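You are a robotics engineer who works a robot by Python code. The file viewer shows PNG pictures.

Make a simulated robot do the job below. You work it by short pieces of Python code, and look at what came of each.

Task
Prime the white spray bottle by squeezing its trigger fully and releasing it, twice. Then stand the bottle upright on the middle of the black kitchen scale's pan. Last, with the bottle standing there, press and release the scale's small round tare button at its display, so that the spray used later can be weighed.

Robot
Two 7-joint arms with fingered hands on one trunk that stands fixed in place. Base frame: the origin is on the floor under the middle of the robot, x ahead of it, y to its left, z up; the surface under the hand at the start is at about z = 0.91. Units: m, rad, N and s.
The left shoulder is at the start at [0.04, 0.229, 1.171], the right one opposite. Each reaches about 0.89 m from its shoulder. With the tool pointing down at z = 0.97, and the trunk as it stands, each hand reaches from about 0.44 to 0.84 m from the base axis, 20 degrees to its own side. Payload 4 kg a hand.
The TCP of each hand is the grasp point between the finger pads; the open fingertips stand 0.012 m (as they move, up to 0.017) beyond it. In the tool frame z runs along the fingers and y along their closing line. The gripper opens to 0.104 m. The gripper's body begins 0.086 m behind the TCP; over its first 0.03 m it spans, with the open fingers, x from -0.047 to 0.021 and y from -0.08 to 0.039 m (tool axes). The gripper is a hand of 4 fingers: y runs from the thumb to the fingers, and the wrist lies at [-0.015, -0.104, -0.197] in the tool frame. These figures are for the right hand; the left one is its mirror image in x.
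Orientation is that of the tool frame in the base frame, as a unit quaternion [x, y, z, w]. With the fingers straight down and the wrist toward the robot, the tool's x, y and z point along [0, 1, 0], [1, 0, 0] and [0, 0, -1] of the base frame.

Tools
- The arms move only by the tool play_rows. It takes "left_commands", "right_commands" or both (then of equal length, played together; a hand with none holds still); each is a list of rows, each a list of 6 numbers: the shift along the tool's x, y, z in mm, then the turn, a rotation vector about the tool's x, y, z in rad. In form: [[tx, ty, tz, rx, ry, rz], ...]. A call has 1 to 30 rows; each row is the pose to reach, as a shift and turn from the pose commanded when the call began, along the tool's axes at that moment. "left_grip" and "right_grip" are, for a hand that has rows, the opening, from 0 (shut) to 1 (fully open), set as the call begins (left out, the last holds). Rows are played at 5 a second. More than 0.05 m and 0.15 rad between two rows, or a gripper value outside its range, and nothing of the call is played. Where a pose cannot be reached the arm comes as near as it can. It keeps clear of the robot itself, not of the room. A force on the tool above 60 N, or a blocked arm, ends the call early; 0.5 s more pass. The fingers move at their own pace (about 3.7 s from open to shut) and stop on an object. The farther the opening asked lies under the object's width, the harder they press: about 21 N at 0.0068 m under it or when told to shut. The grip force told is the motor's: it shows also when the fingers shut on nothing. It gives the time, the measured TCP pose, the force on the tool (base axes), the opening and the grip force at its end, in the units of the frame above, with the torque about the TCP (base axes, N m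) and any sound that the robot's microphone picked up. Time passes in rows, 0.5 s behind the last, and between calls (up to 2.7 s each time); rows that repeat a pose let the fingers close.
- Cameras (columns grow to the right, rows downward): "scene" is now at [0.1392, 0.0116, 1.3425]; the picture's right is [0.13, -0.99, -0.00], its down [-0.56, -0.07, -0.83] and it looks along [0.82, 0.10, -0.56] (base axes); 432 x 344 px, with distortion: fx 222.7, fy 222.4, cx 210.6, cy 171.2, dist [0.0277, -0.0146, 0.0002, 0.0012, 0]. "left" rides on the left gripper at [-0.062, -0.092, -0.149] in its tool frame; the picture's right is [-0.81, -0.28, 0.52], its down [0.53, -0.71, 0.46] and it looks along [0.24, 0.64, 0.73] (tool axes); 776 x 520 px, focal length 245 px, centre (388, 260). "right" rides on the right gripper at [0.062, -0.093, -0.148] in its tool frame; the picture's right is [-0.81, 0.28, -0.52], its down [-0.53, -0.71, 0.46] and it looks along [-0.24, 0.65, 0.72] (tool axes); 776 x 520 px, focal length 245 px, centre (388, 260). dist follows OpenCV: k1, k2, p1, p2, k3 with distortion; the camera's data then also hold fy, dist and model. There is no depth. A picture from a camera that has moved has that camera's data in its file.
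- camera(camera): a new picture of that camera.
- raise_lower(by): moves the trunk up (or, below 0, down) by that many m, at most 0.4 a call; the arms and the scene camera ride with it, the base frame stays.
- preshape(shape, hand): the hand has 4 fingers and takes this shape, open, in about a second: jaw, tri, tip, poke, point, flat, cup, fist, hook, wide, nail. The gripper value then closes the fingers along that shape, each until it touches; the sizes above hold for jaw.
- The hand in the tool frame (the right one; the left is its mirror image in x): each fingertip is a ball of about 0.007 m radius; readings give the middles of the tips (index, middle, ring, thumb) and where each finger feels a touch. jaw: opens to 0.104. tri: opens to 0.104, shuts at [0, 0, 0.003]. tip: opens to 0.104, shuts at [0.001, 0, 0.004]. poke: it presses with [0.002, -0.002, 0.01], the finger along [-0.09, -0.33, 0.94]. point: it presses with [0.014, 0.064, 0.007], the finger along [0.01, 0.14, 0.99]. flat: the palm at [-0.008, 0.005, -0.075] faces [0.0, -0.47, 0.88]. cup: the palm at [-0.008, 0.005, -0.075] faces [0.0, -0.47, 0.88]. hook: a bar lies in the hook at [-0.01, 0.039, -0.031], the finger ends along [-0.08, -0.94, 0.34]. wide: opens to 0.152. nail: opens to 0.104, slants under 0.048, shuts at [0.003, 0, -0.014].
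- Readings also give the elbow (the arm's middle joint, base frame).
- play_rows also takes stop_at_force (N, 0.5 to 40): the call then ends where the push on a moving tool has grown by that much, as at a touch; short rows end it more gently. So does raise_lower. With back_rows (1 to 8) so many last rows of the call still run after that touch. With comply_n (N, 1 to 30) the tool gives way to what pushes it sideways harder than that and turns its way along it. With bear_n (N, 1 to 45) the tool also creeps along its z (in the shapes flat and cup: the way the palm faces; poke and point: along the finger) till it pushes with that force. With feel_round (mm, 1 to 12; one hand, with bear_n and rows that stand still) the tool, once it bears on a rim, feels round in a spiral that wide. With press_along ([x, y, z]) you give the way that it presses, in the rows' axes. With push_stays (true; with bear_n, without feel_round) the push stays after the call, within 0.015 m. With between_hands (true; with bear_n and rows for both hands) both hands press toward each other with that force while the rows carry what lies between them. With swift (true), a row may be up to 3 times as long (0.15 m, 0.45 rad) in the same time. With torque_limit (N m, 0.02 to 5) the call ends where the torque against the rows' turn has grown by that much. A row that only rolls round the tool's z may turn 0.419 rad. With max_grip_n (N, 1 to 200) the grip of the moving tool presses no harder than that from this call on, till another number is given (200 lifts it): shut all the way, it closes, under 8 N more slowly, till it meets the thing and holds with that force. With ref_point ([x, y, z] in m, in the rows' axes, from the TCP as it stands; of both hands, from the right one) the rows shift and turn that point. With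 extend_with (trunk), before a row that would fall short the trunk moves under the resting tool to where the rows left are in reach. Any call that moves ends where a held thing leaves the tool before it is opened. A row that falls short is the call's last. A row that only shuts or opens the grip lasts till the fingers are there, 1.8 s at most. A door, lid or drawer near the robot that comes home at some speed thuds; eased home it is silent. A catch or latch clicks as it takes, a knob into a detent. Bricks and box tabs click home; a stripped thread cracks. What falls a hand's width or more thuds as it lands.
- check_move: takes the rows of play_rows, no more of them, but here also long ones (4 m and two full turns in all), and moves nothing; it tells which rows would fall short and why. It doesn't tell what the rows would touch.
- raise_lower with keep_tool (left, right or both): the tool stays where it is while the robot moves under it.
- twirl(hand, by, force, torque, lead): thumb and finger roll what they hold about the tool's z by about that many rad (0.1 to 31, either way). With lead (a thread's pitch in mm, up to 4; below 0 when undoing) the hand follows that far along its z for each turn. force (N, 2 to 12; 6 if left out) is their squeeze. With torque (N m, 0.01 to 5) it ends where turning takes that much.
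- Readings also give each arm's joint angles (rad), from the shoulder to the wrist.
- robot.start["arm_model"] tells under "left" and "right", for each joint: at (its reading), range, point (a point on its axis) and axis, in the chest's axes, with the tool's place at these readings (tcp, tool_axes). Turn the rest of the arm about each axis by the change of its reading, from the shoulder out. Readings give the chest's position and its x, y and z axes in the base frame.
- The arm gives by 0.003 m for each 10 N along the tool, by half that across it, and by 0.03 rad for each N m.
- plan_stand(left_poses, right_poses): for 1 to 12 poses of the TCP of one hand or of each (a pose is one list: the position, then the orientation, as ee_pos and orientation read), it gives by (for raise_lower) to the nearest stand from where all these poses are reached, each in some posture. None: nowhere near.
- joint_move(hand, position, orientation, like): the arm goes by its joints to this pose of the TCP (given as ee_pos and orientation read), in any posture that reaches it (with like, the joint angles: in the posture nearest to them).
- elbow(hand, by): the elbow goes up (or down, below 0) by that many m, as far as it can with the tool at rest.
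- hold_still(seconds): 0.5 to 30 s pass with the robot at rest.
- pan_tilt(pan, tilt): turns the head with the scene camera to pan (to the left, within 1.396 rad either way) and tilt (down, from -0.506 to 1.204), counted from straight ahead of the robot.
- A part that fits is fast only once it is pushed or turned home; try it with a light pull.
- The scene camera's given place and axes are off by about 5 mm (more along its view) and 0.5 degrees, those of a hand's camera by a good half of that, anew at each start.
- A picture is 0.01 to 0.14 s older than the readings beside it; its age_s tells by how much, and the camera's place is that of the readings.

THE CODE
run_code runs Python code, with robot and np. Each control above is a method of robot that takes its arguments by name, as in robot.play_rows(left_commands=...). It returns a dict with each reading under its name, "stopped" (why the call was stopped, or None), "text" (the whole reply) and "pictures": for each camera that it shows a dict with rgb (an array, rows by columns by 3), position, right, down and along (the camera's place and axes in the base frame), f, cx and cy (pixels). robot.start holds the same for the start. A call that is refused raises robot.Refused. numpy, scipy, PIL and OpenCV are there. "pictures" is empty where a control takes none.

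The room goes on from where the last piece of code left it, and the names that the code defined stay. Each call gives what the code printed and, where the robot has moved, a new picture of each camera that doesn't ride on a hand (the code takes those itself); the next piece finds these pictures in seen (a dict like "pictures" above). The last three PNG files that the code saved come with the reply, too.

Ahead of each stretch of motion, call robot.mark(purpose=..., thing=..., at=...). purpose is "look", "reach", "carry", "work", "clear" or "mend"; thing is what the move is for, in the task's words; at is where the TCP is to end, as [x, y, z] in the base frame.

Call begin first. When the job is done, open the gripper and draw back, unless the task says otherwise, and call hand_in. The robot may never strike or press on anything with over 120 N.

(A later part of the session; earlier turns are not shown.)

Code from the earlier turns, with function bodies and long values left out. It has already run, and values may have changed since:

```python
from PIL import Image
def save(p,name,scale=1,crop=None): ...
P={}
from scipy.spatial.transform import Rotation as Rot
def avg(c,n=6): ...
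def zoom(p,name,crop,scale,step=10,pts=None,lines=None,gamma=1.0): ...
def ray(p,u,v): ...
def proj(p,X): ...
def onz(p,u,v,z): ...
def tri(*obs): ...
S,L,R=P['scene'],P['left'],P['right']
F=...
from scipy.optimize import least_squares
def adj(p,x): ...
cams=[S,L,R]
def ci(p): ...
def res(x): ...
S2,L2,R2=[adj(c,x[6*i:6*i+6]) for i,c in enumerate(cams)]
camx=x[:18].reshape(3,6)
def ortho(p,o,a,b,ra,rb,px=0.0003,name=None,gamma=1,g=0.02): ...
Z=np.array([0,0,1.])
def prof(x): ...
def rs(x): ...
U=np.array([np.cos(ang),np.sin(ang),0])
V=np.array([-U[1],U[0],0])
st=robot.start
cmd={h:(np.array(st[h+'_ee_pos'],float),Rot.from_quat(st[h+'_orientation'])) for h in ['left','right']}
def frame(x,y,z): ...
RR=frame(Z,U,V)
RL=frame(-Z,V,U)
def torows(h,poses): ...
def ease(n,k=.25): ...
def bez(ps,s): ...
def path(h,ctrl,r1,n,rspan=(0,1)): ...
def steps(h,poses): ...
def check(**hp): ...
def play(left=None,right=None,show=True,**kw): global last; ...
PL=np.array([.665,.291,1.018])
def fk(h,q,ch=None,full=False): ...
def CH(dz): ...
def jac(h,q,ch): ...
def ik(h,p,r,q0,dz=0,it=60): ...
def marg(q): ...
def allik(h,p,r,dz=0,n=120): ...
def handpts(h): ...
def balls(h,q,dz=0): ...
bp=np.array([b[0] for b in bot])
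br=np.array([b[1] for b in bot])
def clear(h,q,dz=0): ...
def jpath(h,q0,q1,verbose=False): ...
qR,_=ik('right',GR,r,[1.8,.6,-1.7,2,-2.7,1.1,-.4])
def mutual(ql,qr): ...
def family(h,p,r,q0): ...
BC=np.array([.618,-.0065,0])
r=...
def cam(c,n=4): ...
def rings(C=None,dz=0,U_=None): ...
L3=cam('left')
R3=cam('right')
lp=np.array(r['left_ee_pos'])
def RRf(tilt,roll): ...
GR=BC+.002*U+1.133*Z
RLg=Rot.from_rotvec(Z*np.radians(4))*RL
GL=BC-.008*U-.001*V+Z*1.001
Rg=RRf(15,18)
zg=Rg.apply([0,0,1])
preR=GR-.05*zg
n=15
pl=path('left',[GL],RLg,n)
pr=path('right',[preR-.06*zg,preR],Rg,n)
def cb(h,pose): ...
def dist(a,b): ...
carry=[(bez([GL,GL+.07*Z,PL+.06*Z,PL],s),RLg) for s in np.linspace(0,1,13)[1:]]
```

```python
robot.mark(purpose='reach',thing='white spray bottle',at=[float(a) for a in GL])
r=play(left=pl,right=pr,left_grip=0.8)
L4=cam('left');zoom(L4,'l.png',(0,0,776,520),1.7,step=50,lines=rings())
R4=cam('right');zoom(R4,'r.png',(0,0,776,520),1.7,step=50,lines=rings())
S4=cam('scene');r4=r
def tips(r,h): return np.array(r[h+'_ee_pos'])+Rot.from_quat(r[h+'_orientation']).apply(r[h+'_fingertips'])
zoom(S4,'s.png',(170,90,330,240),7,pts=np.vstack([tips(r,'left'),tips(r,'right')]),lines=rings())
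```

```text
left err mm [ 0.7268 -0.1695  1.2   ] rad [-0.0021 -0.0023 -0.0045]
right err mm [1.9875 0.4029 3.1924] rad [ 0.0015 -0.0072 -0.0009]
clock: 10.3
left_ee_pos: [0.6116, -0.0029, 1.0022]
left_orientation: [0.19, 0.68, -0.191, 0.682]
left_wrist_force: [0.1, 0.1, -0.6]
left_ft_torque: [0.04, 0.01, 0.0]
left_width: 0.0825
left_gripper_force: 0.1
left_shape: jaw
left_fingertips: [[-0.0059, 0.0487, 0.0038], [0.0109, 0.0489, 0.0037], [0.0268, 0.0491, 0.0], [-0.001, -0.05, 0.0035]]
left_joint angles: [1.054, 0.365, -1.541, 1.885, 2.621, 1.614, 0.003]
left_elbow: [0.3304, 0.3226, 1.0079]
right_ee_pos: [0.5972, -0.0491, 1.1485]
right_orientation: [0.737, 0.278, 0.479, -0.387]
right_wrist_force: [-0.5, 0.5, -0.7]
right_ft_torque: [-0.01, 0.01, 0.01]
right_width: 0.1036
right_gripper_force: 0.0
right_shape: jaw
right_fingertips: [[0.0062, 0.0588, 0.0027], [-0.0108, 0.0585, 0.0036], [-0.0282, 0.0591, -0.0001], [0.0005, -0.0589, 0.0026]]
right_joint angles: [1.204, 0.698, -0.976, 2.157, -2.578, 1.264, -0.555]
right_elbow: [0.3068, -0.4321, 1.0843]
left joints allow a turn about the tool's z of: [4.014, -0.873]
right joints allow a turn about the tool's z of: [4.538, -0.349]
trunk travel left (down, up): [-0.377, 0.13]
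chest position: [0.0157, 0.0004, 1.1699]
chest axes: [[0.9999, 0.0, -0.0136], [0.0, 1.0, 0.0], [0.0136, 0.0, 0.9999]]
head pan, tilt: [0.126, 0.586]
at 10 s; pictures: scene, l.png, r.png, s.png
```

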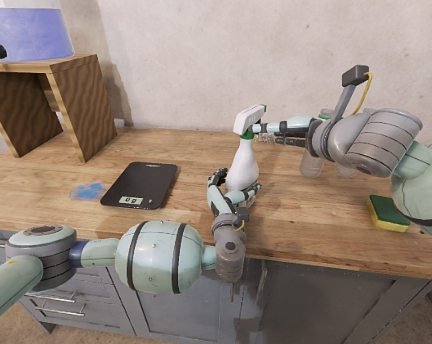

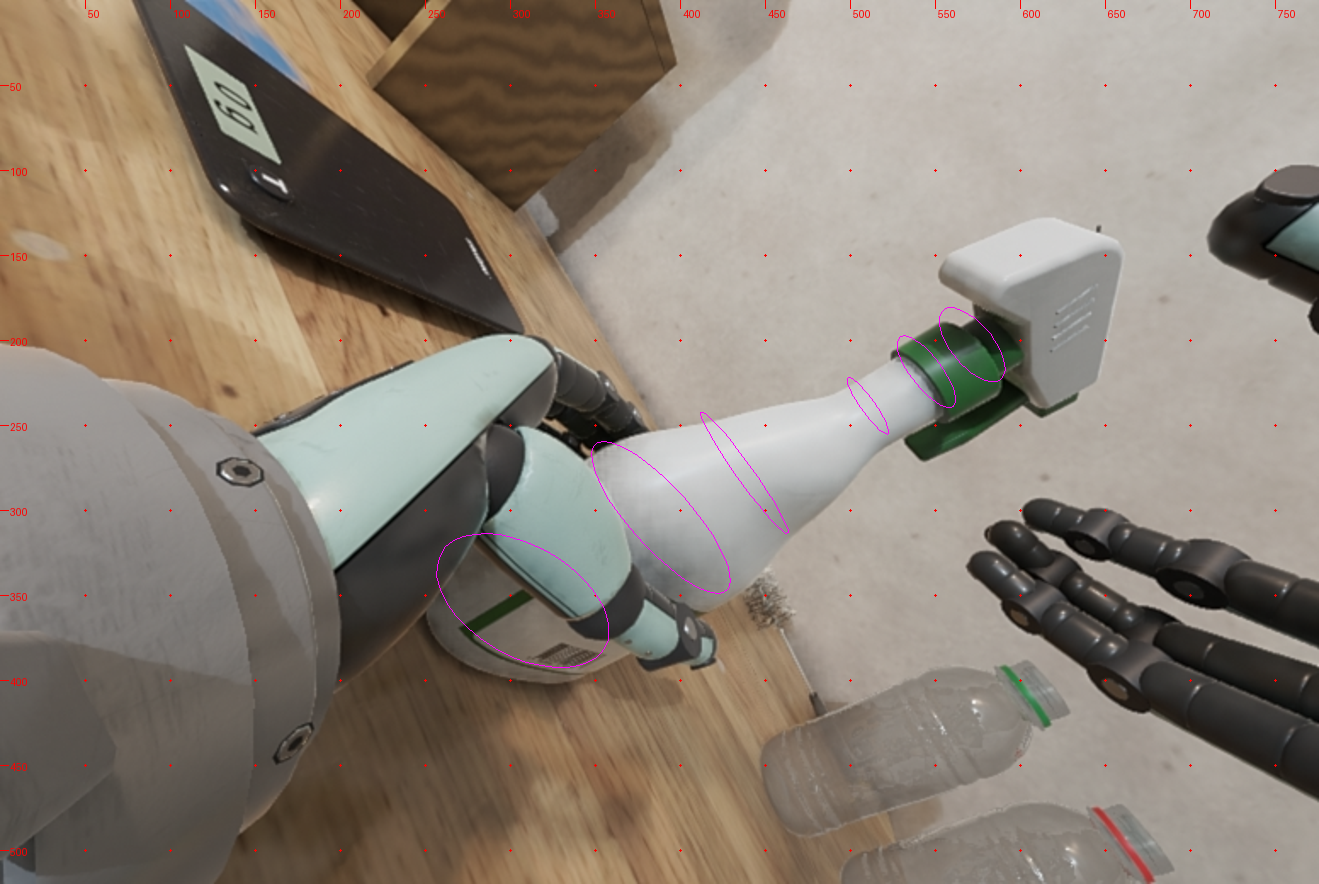

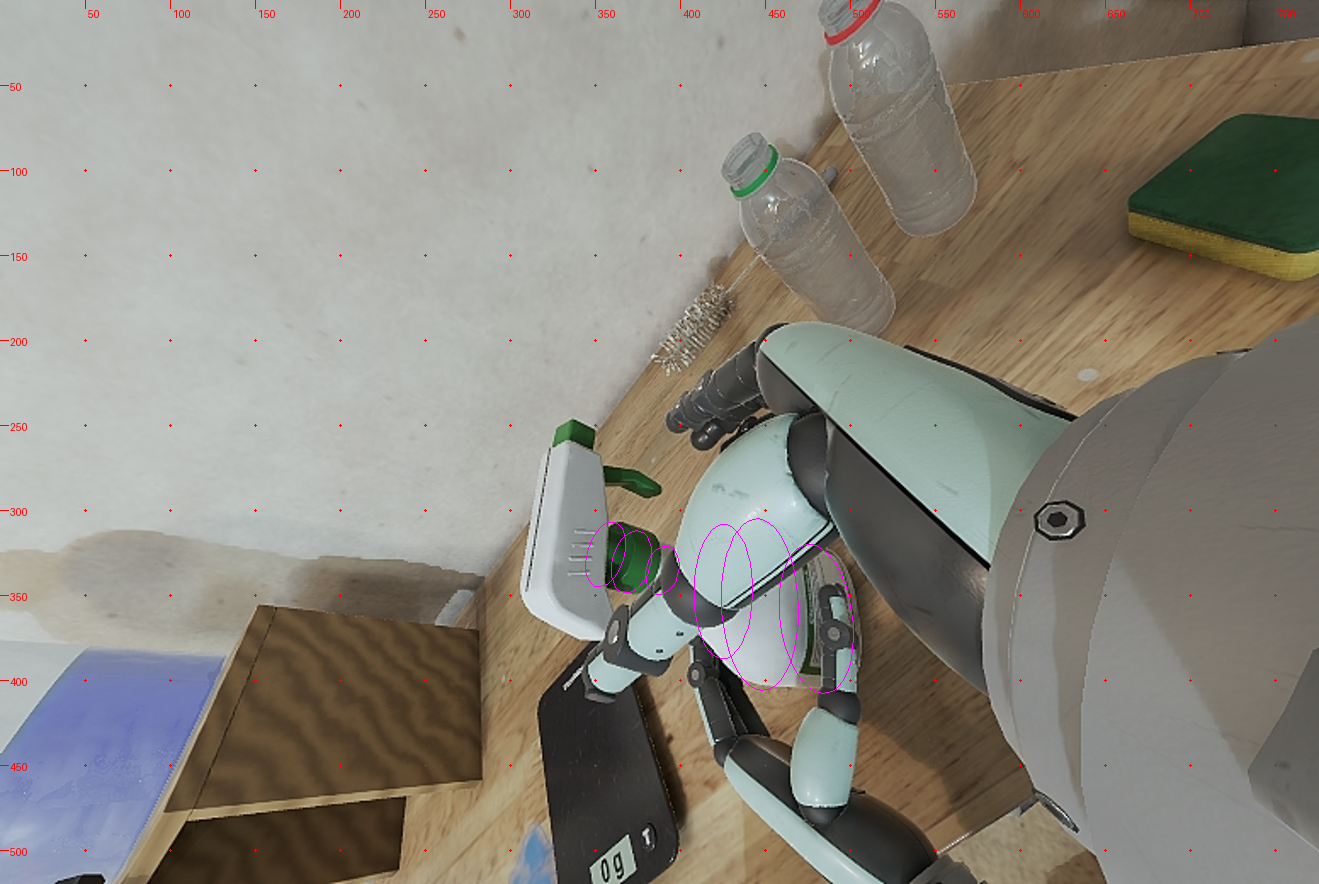

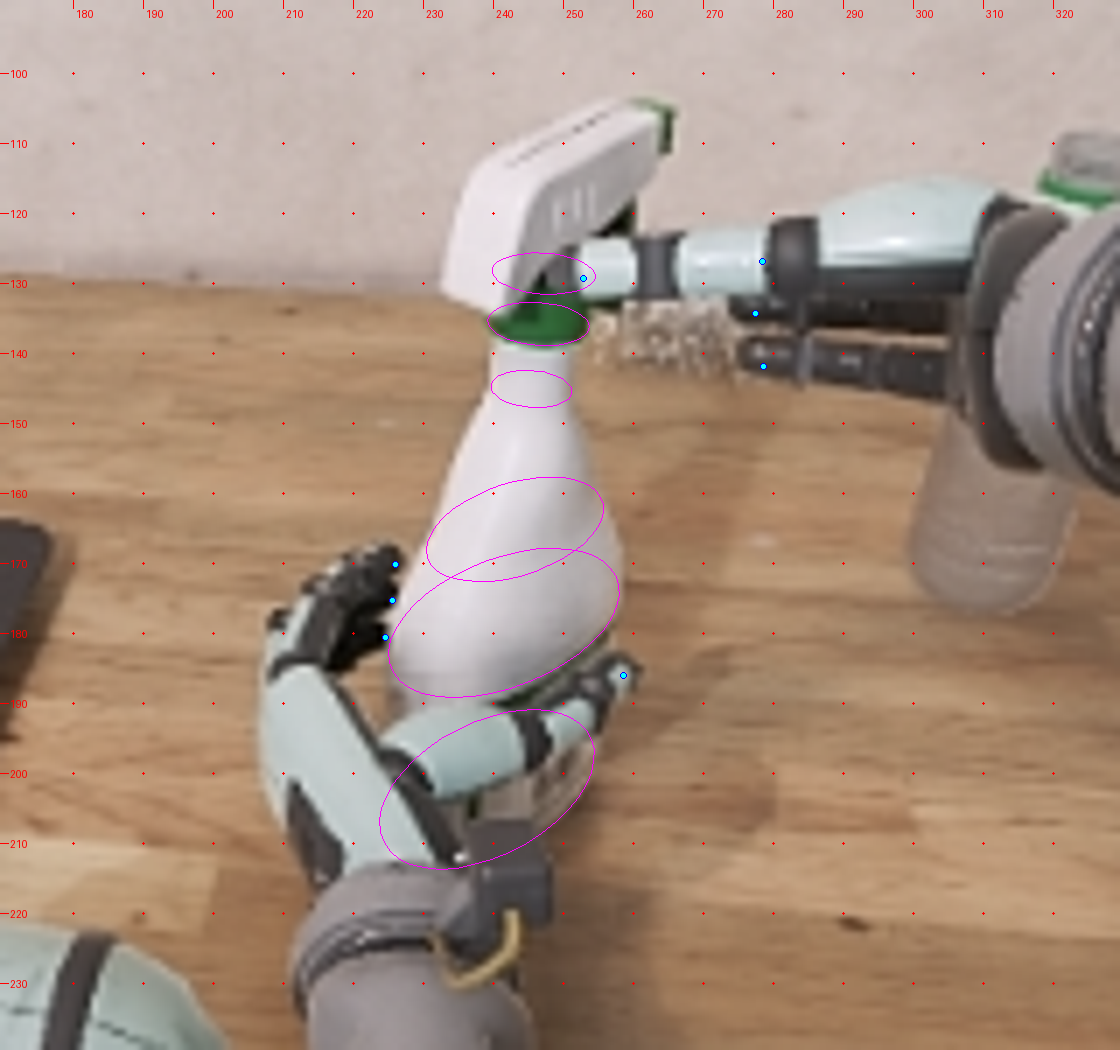

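```python
cmd['right']=(cmd['right'][0]+np.array([.0019,.0008,.003]),cmd['right'][1])
zoom(L4,'l.png',(510,115,680,345),5,pts=tips(r,'right'),gamma=.8)
zoom(R4,'r.png',(295,235,440,420),6,pts=tips(r,'right'),gamma=.8)
a=zoom(L4,'t.png',(90,15,200,130),6,gamma=.7);b=zoom(R4,'t.png',(320,405,410,520),6,gamma=.7);c=zoom(L3,'t.png',(190,110,280,225),6,gamma=.7)
Image.fromarray(np.hstack([np.array(i) for i in (a,b,c)])).save('t.png')
```

```text
at 10 s; pictures: l.png, r.png, t.png
```

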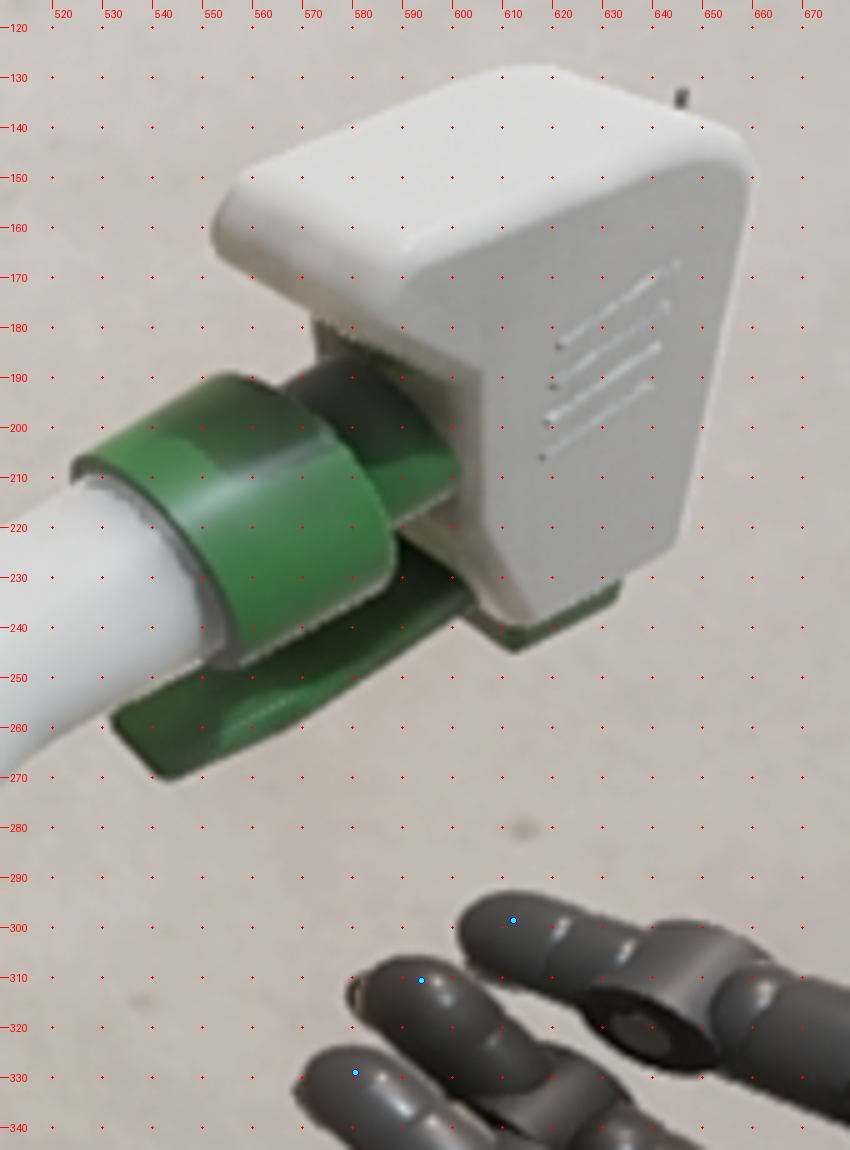

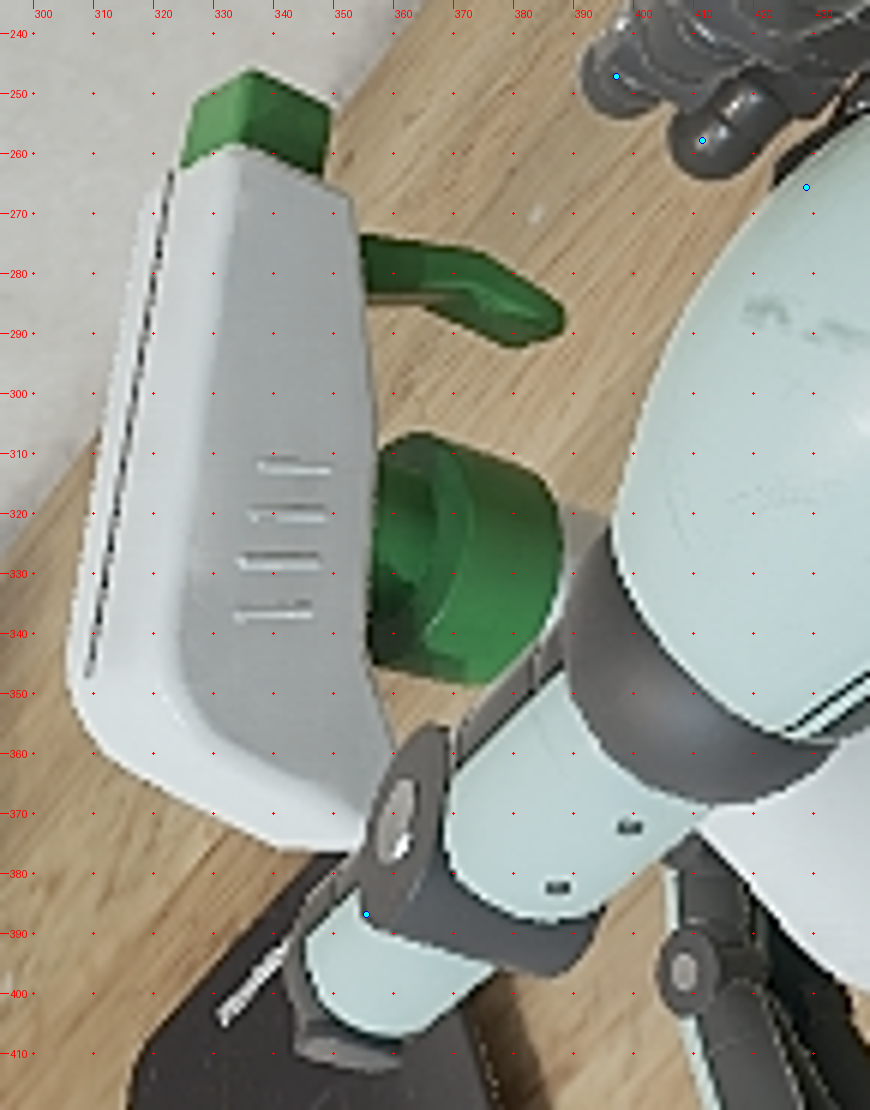

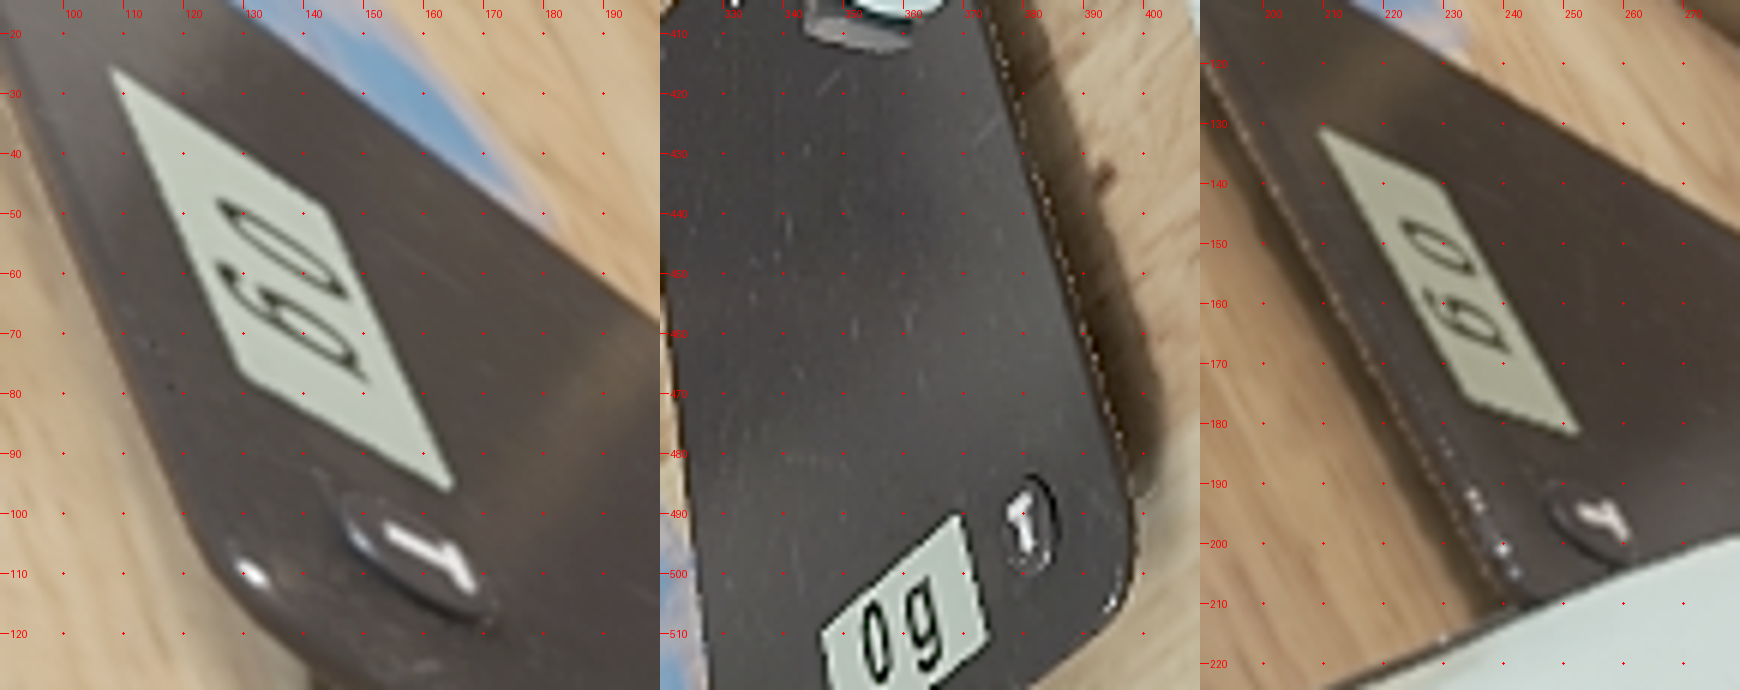

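```python
views={'S':(S2,0),'L':(L2,1),'R':(R2,2),'L3':(L3,1),'L4':(L4,1),'R4':(R4,2),'S4':(S4,0)}
nm=lambda p:'S' if p is S else 'L' if p is L else 'R'
G={k:[(nm(p),u,v) for p,u,v in F[k]] for k in F}
G['d0']+=[('L4',144,49),('R4',346,510),('L3',229.5,140)]
G['d1']+=[('L4',165.5,97),('R4',369.5,489.7),('L3',253,182.3)]
G['d2']+=[('L4',129.7,77),('R4',374.5,511.3),('L3',233,175.7)]
G['d3']+=[('L4',107.3,24.8),('L3',208.8,130.3)]
G['T']+=[('L4',160,106.3),('R4',380,492),('L3',256.3,196)]
G['knot2']+=[('R4',393.3,434)]
G['seam0']+=[('L4',646,132.5),('R4',309,347.5),('L3',605.5,247)]
G['seam1']+=[('R4',323.2,262.7)]
G['noz']+=[('R4',336.3,245.7),('L4',633,235)]
G['trigL']+=[('L4',532,258.5),('R4',380,292)]
G['trigR']+=[('L4',543,270.3),('R4',388.3,287.5),('L3',539.5,315)]
G['rib0']=[('L4',632,175.5),('R4',340,337),('R',323.8,169.8)]
G['rib3']=[('L4',628.5,198.5),('R4',343.5,312.4),('R',339.5,169)]
keys=list(G);vk=list(views)
def cadj(p,x):
    M=np.array([p[k] for k in ('right','down','along')]).T
    return adj(p,np.r_[M@x[:3],M@x[3:]])
prev=[np.r_[(M:=np.array([c[k] for k in ('right','down','along')]))@camx[i,:3],M@camx[i,3:]] for i,c in enumerate(cams)]
tr=tips(r4,'right')
known=[('L4',tr[0],611,301),('L4',tr[1],592.5,314),('L4',tr[2],579.5,332.5),('R4',tr[0],397.7,247.5),('R4',tr[1],412.5,258)]
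def getv(x): return {k:cadj(views[k][0],x[6*views[k][1]:6*views[k][1]+6]+x[18+6*i:24+6*i]) for i,k in enumerate(vk)}
N0=18+6*len(vk)
def res(x):
    cs=getv(x);r=[]
    for j,k in enumerate(keys):
        X=x[N0+3*j:N0+3+3*j]; w=1/1.5 if k.startswith(('trig','rear','T')) else 1/.5
        for p,u,v in G[k]: r+=list((proj(cs[p],X)-[u,v])*w)
    for p,X,u,v in known: r+=list((proj(cs[p],X)-[u,v])/1.2)
    for i in range(3):
        s=1 if i==0 else .55; y=x[6*i:6*i+6]+prev[i]
        r+=list(y[:3]/(.004*s))+list(y[3:]/(.007*s))
    for i in range(len(vk)): r+=list(x[18+6*i:21+6*i]/.0005)+list(x[21+6*i:24+6*i]/.0015)
    z=[x[N0+2+3*keys.index(k)] for k in ['knot','spot','knot2']]
    return r+[(z[0]-z[1])/.0005,(z[0]-z[2])/.0005]
x0=np.r_[np.zeros(N0),np.concatenate([tri(*[(views[p][0],u,v) for p,u,v in G[k]])[0] for k in keys])]
sol=least_squares(res,x0,x_scale=.01);x=sol.x;print(sol.cost,len(sol.fun));print(x[:N0].reshape(-1,6))
PT2={k:x[N0+3*j:N0+3+3*j] for j,k in enumerate(keys)};CV=getv(x);cam2=x[:18].reshape(3,6)
for k in PT2: print(k,PT2[k],'uv',np.array([(PT2[k]-BC)@U,(PT2[k]-BC)@V]))
_cam=cam
def cam(c,n=4): return cadj(_cam(c,n),cam2[['scene','left','right'].index(c)])
vm=np.mean([(PT2[k]-BC)@V for k in ('seam0','seam1','trigL','trigR')])
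ims=[ortho(CV[k],BC+vm*V,U,Z,(-.06,.08),(1.08,1.2),px=.00016,g=.01,gamma=.8) for k in ('R4','L4')]
Image.fromarray(np.hstack([np.array(i) for i in ims])).save('r.png')
```

```text
26.479428469132205 230
[[ 0.0015  0.0016  0.0002 -0.0021  0.0016  0.0016]
 [ 0.0021 -0.0017  0.002  -0.0023  0.0022  0.0006]
 [ 0.      0.0011  0.003  -0.0012 -0.0003 -0.0002]
 [-0.     -0.      0.0001  0.      0.     -0.0004]
 [-0.      0.0002 -0.0001 -0.0001  0.0002  0.001 ]
 [ 0.0002  0.0008 -0.0001 -0.0014 -0.0003  0.0007]
 [ 0.0003  0.0004  0.     -0.0012  0.0013 -0.0011]
 [-0.0002 -0.0007  0.      0.0012 -0.0007  0.0002]
 [-0.0002 -0.0007  0.0003  0.0013  0.0001 -0.0003]
 [ 0.      0.     -0.     -0.      0.     -0.    ]]
knot [0.5966 0.0502 0.9098] uv [-0.0501  0.0342]
spot [ 0.8279 -0.1402  0.9097] uv [0.2486 0.0109]
trigL [ 0.6542 -0.0272  1.1115] uv [0.0415 0.0038]
trigR [ 0.6478 -0.0383  1.112 ] uv [ 0.0427 -0.009 ]
rearL [0.594  0.0227 1.139 ] uv [-0.0364  0.0101]
rearR [0.5834 0.0027 1.1367] uv [-0.0336 -0.0123]
seam0 [0.5965 0.0056 1.1789] uv [-0.0245 -0.0024]
seam1 [ 0.653  -0.0319  1.1809] uv [ 0.0432 -0.0008]
noz [ 0.6599 -0.0483  1.1776] uv [ 0.0583 -0.0102]
lab0 [0.5689 0.0011 0.9962] uv [-0.0446 -0.0219]
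lab1 [0.5696 0.0007 0.9275] uv [-0.0438 -0.0219]
d0 [0.5859 0.3192 0.928 ] uv [-0.2132  0.2484]
d1 [0.5858 0.2581 0.9272] uv [-0.1781  0.1983]
d2 [0.561  0.2584 0.9266] uv [-0.1986  0.1843]
d3 [0.561  0.319  0.9274] uv [-0.2334  0.2339]
T [0.5735 0.2336 0.93  ] uv [-0.1742  0.1712]
logo [0.7512 0.2903 0.9269] uv [-0.0611  0.3196]
knot2 [0.6294 0.1926 0.9097] uv [-0.1048  0.1697]
rib0 [ 0.5972 -0.0097  1.1626] uv [-0.0152 -0.0146]
rib3 [ 0.612  -0.0203  1.1631] uv [ 0.003  -0.0148]
at 10 s; pictures: r.png
```

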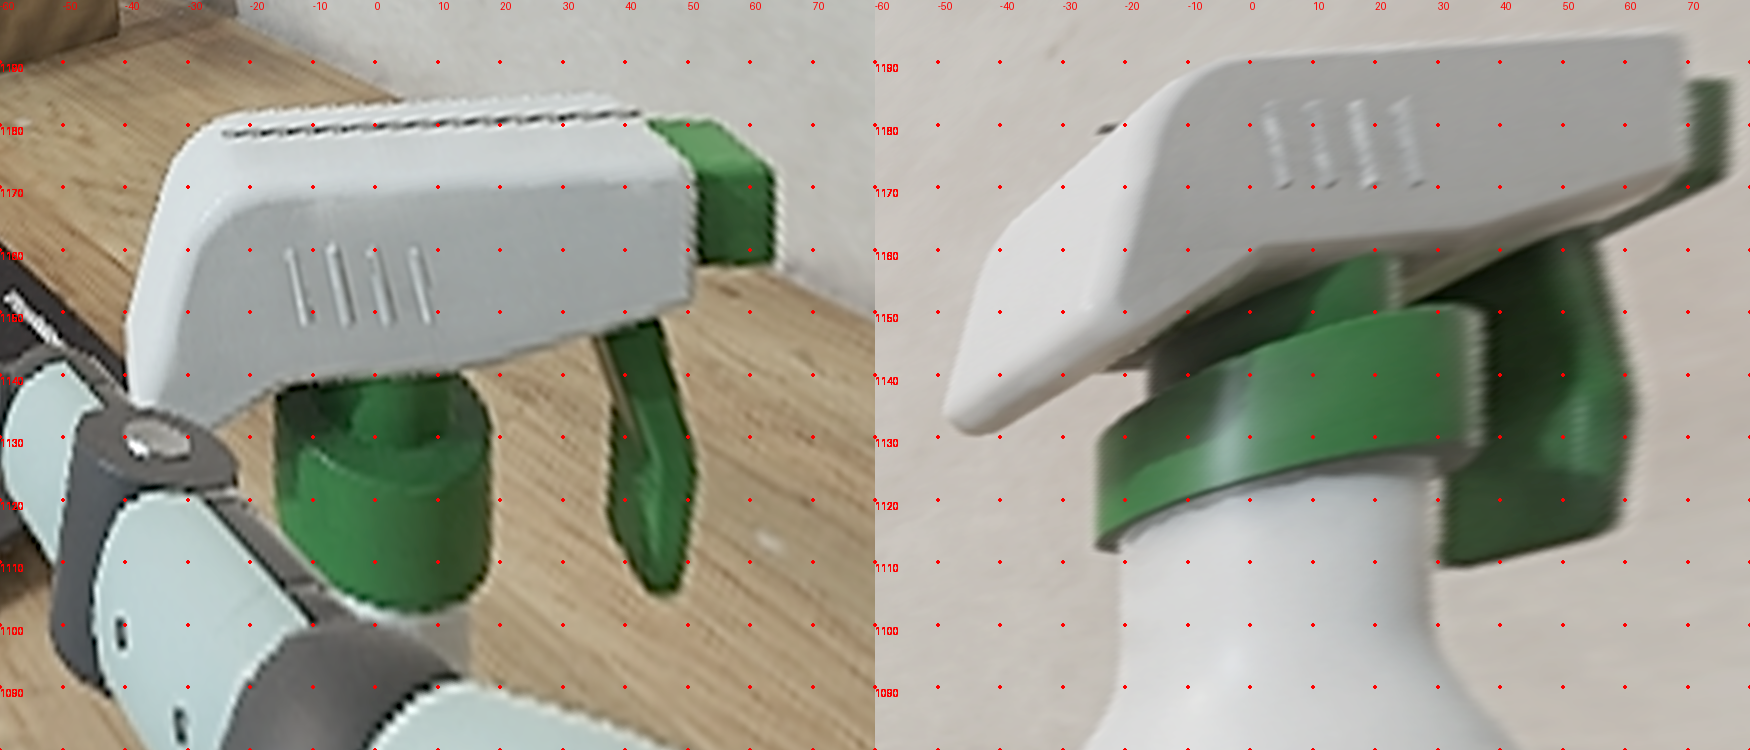

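```python
BC=BC+.001*U-.002*V; DZ=-.0034
r=play(left=[cmd['left']]*5,left_grip=0.0)
def look(r,C=None,dz=None):
    global Lc,Rc_,Sc
    Lc,Rc_,Sc=cam('left'),cam('right'),cam('scene')
    rg=rings(C,DZ if dz is None else dz)
    zoom(Lc,'l.png',(230,90,776,420),2.4,step=50,lines=rg)
    zoom(Rc_,'r.png',(280,190,540,480),3.6,step=20,lines=rg)
look(r)
```

```text
left err mm [ 0.4268 -0.3695  1.4   ] rad [-0.0008 -0.0027 -0.0031]
clock: 12.9
left_ee_pos: [0.6113, -0.0031, 1.0024]
left_orientation: [0.19, 0.68, -0.19, 0.682]
left_wrist_force: [-1.8, -1.0, -0.1]
left_mean force: [-0.09, -0.02, 0.03]
left_ft_torque: [0.05, -0.03, -0.05]
left_width: 0.0463
left_gripper_force: 20.6
left_shape: jaw
left_fingertips: [[-0.0061, 0.0299, 0.0038], [0.011, 0.0312, 0.0037], [0.0281, 0.0315, 0.0004], [0.0001, -0.0346, 0.0029]]
left_touch: [[-0.0056, 0.0255, 0.0039], [0.0111, 0.0259, 0.0034], [0.0279, 0.0261, -0.0005], [-0.0006, -0.0295, 0.0038]]
left_joint angles: [1.054, 0.367, -1.543, 1.885, 2.62, 1.613, 0.003]
left_elbow: [0.3304, 0.3226, 1.0079]
right_ee_pos: [0.5967, -0.0496, 1.1486]
right_orientation: [0.737, 0.279, 0.479, -0.387]
right_wrist_force: [0.4, -0.5, -0.6]
right_mean force: [0.0, 0.01, 0.09]
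right_ft_torque: [0.03, 0.02, 0.01]
right_width: 0.1036
right_gripper_force: 0.0
right_shape: jaw
right_fingertips: [[0.0062, 0.0588, 0.0027], [-0.0108, 0.0585, 0.0036], [-0.0282, 0.0591, -0.0001], [0.0005, -0.0589, 0.0026]]
right_joint angles: [1.204, 0.7, -0.974, 2.159, -2.576, 1.262, -0.555]
right_elbow: [0.3102, -0.431, 1.085]
left joints allow a turn about the tool's z of: [4.014, -0.873]
trunk travel left (down, up): [-0.377, 0.13]
chest position: [0.0156, 0.0003, 1.1699]
chest axes: [[0.9999, 0.0, -0.0135], [0.0, 1.0, 0.0001], [0.0135, -0.0001, 0.9999]]
head pan, tilt: [0.126, 0.586]
at 13 s; pictures: scene, l.png, r.png
```

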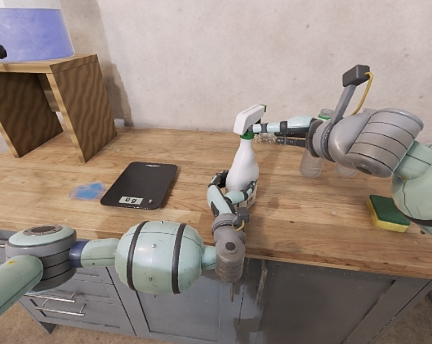

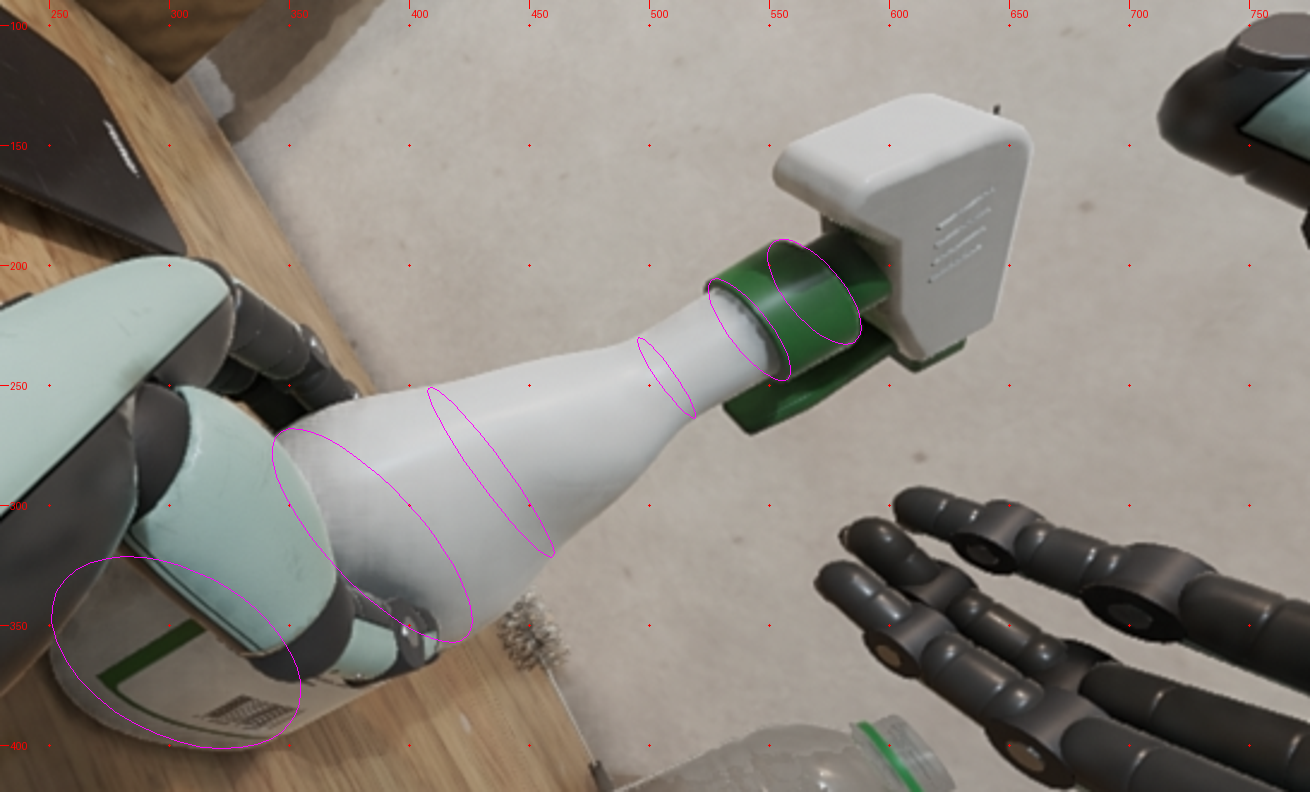

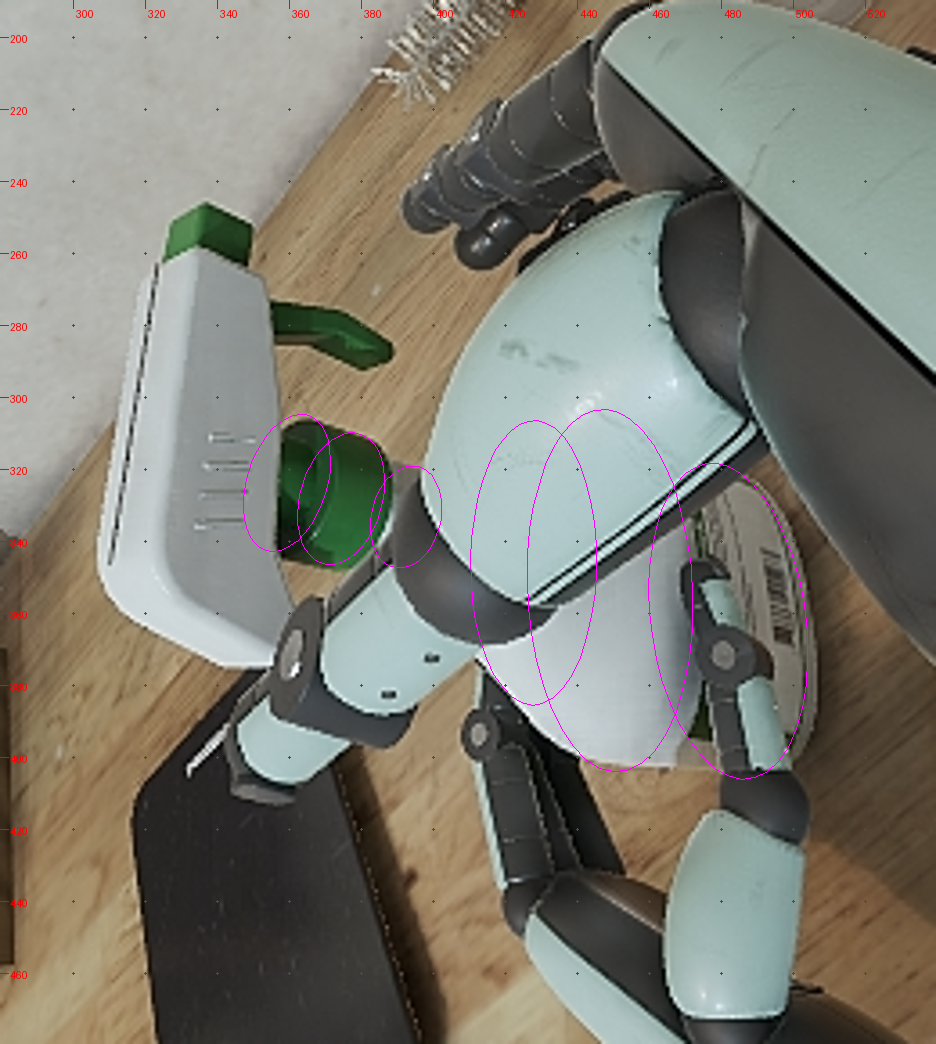

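```python
Lhold=Lc; rhold=r
Rg=RRf(15,20); zg=Rg.apply([0,0,1]); yg=Rg.apply([0,1,0])
GR=BC+.0535*U+.001*V+1.1225*Z-Rg.apply([.006,.05,.0035])
for t in ([.006,.059,.003],[-.011,.059,.004],[0,-.059,.003],[0,-.05,.003]):
    X=GR+Rg.apply(t)-BC; print(X@U,X@V,X[2])
robot.mark(purpose='reach',thing="spray bottle's trigger",at=[float(a) for a in GR])
r=play(right=path('right',[GR-.02*zg,GR],Rg,7))
def look2(r):
    global Lc,Rc_,Sc
    Lc,Rc_,Sc=cam('left'),cam('right'),cam('scene')
    zoom(Lc,'l.png',(470,70,700,330),4,step=20,gamma=.8)
    zoom(Rc_,'r.png',(280,190,460,440),4,step=20,gamma=.8)
look2(r);L5,R5=Lc,Rc_
```

```text
0.06200149425052383 0.0005170370868554359 1.11954342388347
0.05629674940128343 -0.0029169608535983683 1.103869766226432
-0.0508644315395095 -0.0010358771837596968 1.1544557605687567
-0.04240719795243637 -0.0010358771837597274 1.1513775792788257
right err mm [-2.3829 -0.888   1.2938] rad [ 0.0031 -0.003  -0.0001]
clock: 14.6
left_ee_pos: [0.6114, -0.003, 1.0023]
left_orientation: [0.19, 0.68, -0.191, 0.682]
left_wrist_force: [-1.8, -1.0, 0.2]
left_ft_torque: [0.06, -0.07, -0.02]
left_width: 0.0462
left_gripper_force: 21.2
left_shape: jaw
left_fingertips: [[-0.0061, 0.0299, 0.0038], [0.011, 0.0312, 0.0037], [0.0281, 0.0315, 0.0004], [0.0001, -0.0346, 0.0029]]
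left_touch: [[-0.0062, 0.0259, 0.004], [0.0114, 0.0259, 0.004], [0.0282, 0.0258, 0.0001], [-0.0002, -0.0301, 0.004]]
left_joint angles: [1.054, 0.367, -1.543, 1.885, 2.62, 1.614, 0.003]
left_elbow: [0.3304, 0.3226, 1.0079]
right_ee_pos: [0.617, -0.0156, 1.1363]
right_orientation: [0.741, 0.267, 0.47, -0.4]
right_wrist_force: [-0.7, 0.2, -0.3]
right_ft_torque: [-0.02, 0.02, -0.01]
right_width: 0.1036
right_gripper_force: 0.0
right_shape: jaw
right_fingertips: [[0.0062, 0.0588, 0.0027], [-0.0108, 0.0585, 0.0036], [-0.0282, 0.0591, -0.0001], [0.0005, -0.0589, 0.0026]]
right_joint angles: [1.208, 0.59, -1.007, 2.049, -2.611, 1.251, -0.546]
right_elbow: [0.3276, -0.3992, 1.0787]
right joints allow a turn about the tool's z of: [4.538, -0.349]
trunk travel left (down, up): [-0.377, 0.13]
chest position: [0.0156, 0.0003, 1.1699]
chest axes: [[0.9999, 0.0, -0.0135], [0.0, 1.0, 0.0001], [0.0135, -0.0001, 0.9999]]
head pan, tilt: [0.126, 0.586]
at 15 s; pictures: scene, l.png, r.png
```

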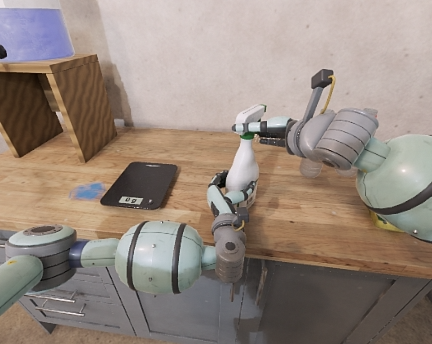

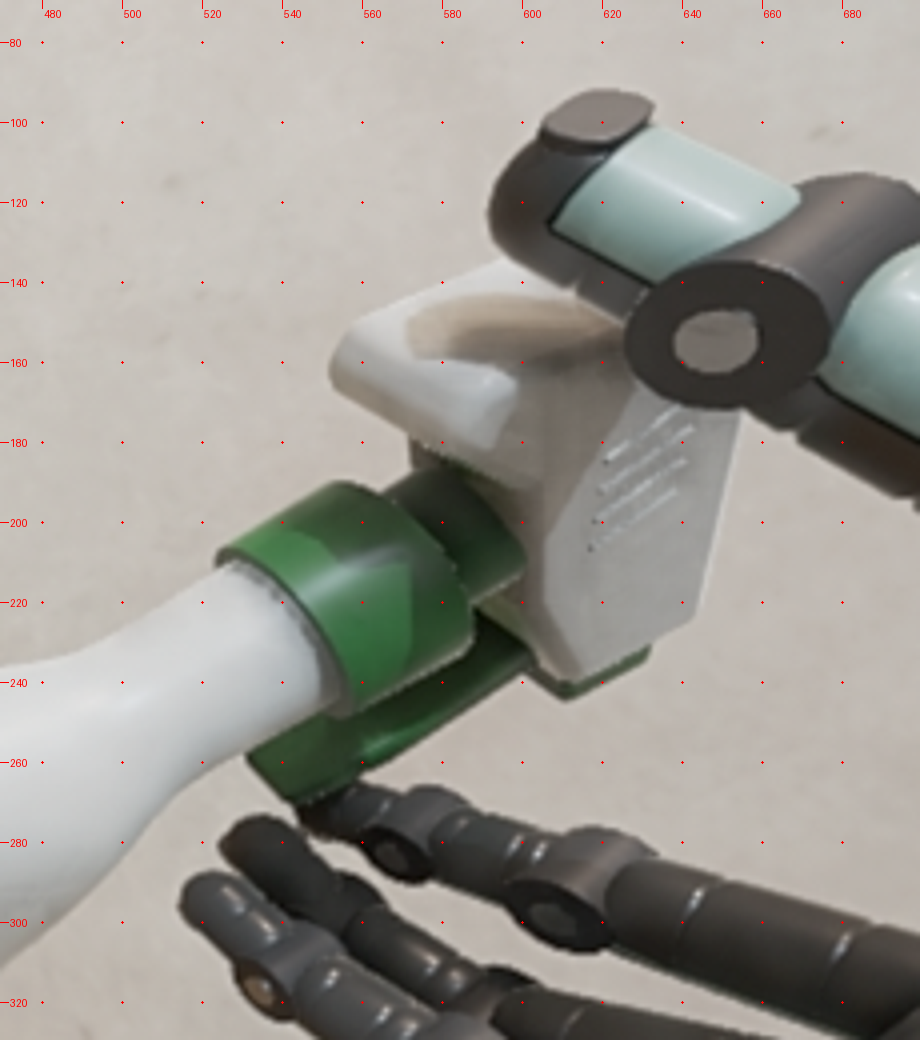

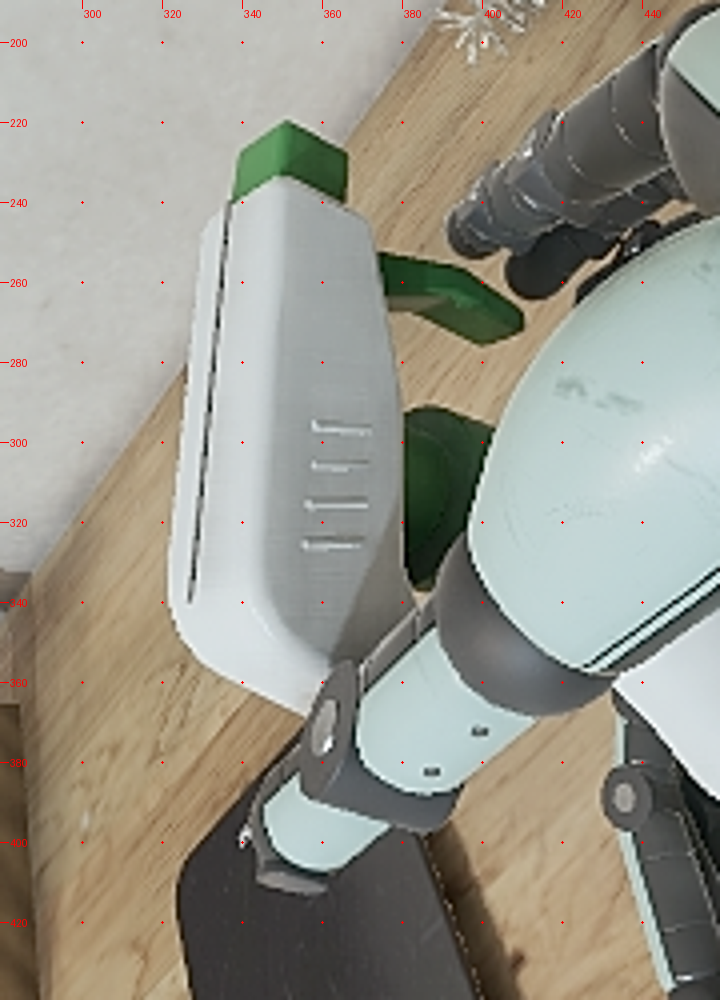

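```python
tp=np.array(r['right_ee_pos']);tR=Rot.from_quat(r['right_orientation'])
for k,o in {'trigL':[(L5,531,258.5),(R5,400,275)],'trigR':[(L5,543,270.3),(R5,410.3,270.3)],'rib0':[(L5,631,175.5),(R5,362.5,325.7)],'rib3':[(L5,627.5,198.5),(R5,364.5,296.7)],'mid':[(L5,533,282),(R5,412.5,258)],'idx':[(L5,551,272),(R5,397.7,247.5)]}.items():
    X,e=tri(*o);print(k,tR.inv().apply(X-tp),e,[(X-BC)@U,(X-BC)@V,X[2]])
pr_=robot.camera(camera='right');print(pr_['text']);print(tR.inv().apply(pr_['pictures']['right']['position']-tp), Rot.from_quat(st['right_orientation']).inv().apply(P['right']['position']-st['right_ee_pos']))
```

```text
trigL [-0.0092  0.0432  0.0137] [array([0.2, 1.2]), array([-0.9,  0.6])] [np.float64(0.03979189643350644), np.float64(0.004943541539543795), np.float64(1.1098814350713975)]
trigR [-0.0116  0.0435  0.0012] [array([0.2, 0.9]), array([-0.7,  0.4])] [np.float64(0.040390397747817657), np.float64(-0.0078020842575643136), np.float64(1.1105819320655024)]
rib0 [ 0.0144 -0.0268 -0.0105] [array([-0.2,  2.2]), array([-1.4,  1.3])] [np.float64(-0.01609206833867533), np.float64(-0.012518263432624376), np.float64(1.1610214711942817)]
rib3 [ 0.0208 -0.0099 -0.0124] [array([-0. ,  1.8]), array([-1.3,  1. ])] [np.float64(0.002060476403511718), np.float64(-0.012774021894835947), np.float64(1.161525160992359)]
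mid [-0.0124  0.0614  0.0049] [array([0.1, 0.4]), array([-0.3,  0.2])] [np.float64(0.056616702432768465), np.float64(-0.004313742991668809), np.float64(1.1029230802049381)]
idx [0.005  0.0603 0.0032] [array([0. , 0.2]), array([-0.2,  0.1])] [np.float64(0.06149155735617767), np.float64(-0.0015927277996518013), np.float64(1.1194992319205725)]
taken
[ 0.0613 -0.0899 -0.1475] [ 0.0608 -0.0935 -0.1478]
at 15 s; pictures: none, as the robot has not moved
```

```python
robot.mark(purpose='work',thing="spray bottle's trigger",at=[float(a) for a in GR-.005*yg])
r=play(right=[(GR-yg*d,Rg) for d in (0,0,0,.001,.002)],right_grip=0.70)
look2(r)
```

```text
right err mm [-3.7434  1.234  -0.1902] rad [0.0088 0.0067 0.0039]
clock: 16.7
left_ee_pos: [0.612, -0.0033, 1.0026]
left_orientation: [0.189, 0.68, -0.19, 0.682]
left_wrist_force: [2.4, -1.4, 0.3]
left_ft_torque: [0.06, -0.04, 0.0]
left_width: 0.046
left_gripper_force: 21.4
left_shape: jaw
left_fingertips: [[-0.0061, 0.0299, 0.0038], [0.011, 0.0312, 0.0037], [0.0281, 0.0315, 0.0004], [0.0001, -0.0346, 0.0029]]
left_touch: [[-0.0056, 0.0261, 0.0036], [0.0107, 0.0259, 0.004], [0.0284, 0.0258, 0.0002], [0.0006, -0.0303, 0.0038]]
left_joint angles: [1.054, 0.363, -1.541, 1.881, 2.621, 1.614, 0.002]
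left_elbow: [0.3321, 0.3241, 1.0075]
right_ee_pos: [0.6141, -0.0124, 1.1355]
right_orientation: [0.741, 0.265, 0.466, -0.404]
right_wrist_force: [-2.9, 1.5, 0.5]
right_ft_torque: [0.2, 0.34, 0.09]
right_width: 0.08
right_gripper_force: 21.2
right_shape: jaw
right_fingertips: [[0.0047, 0.0442, 0.0045], [-0.0105, 0.0437, 0.0034], [-0.0272, 0.0449, 0.0002], [0.0014, -0.043, 0.0043]]
right_touch: [[0.0047, 0.0398, 0.0053], [-0.0096, 0.0389, 0.004], -, [0.0018, -0.0379, 0.0037]]
right_joint angles: [1.206, 0.585, -1.005, 2.056, -2.604, 1.26, -0.538]
right_elbow: [0.3245, -0.3993, 1.0762]
right joints allow a turn about the tool's z of: [4.538, -0.349]
trunk travel left (down, up): [-0.377, 0.13]
chest position: [0.0156, 0.0005, 1.1699]
chest axes: [[0.9999, 0.0, -0.0135], [0.0, 1.0, -0.0001], [0.0135, 0.0001, 0.9999]]
head pan, tilt: [0.126, 0.586]
heard: click
at 17 s; pictures: scene, l.png, r.png
```

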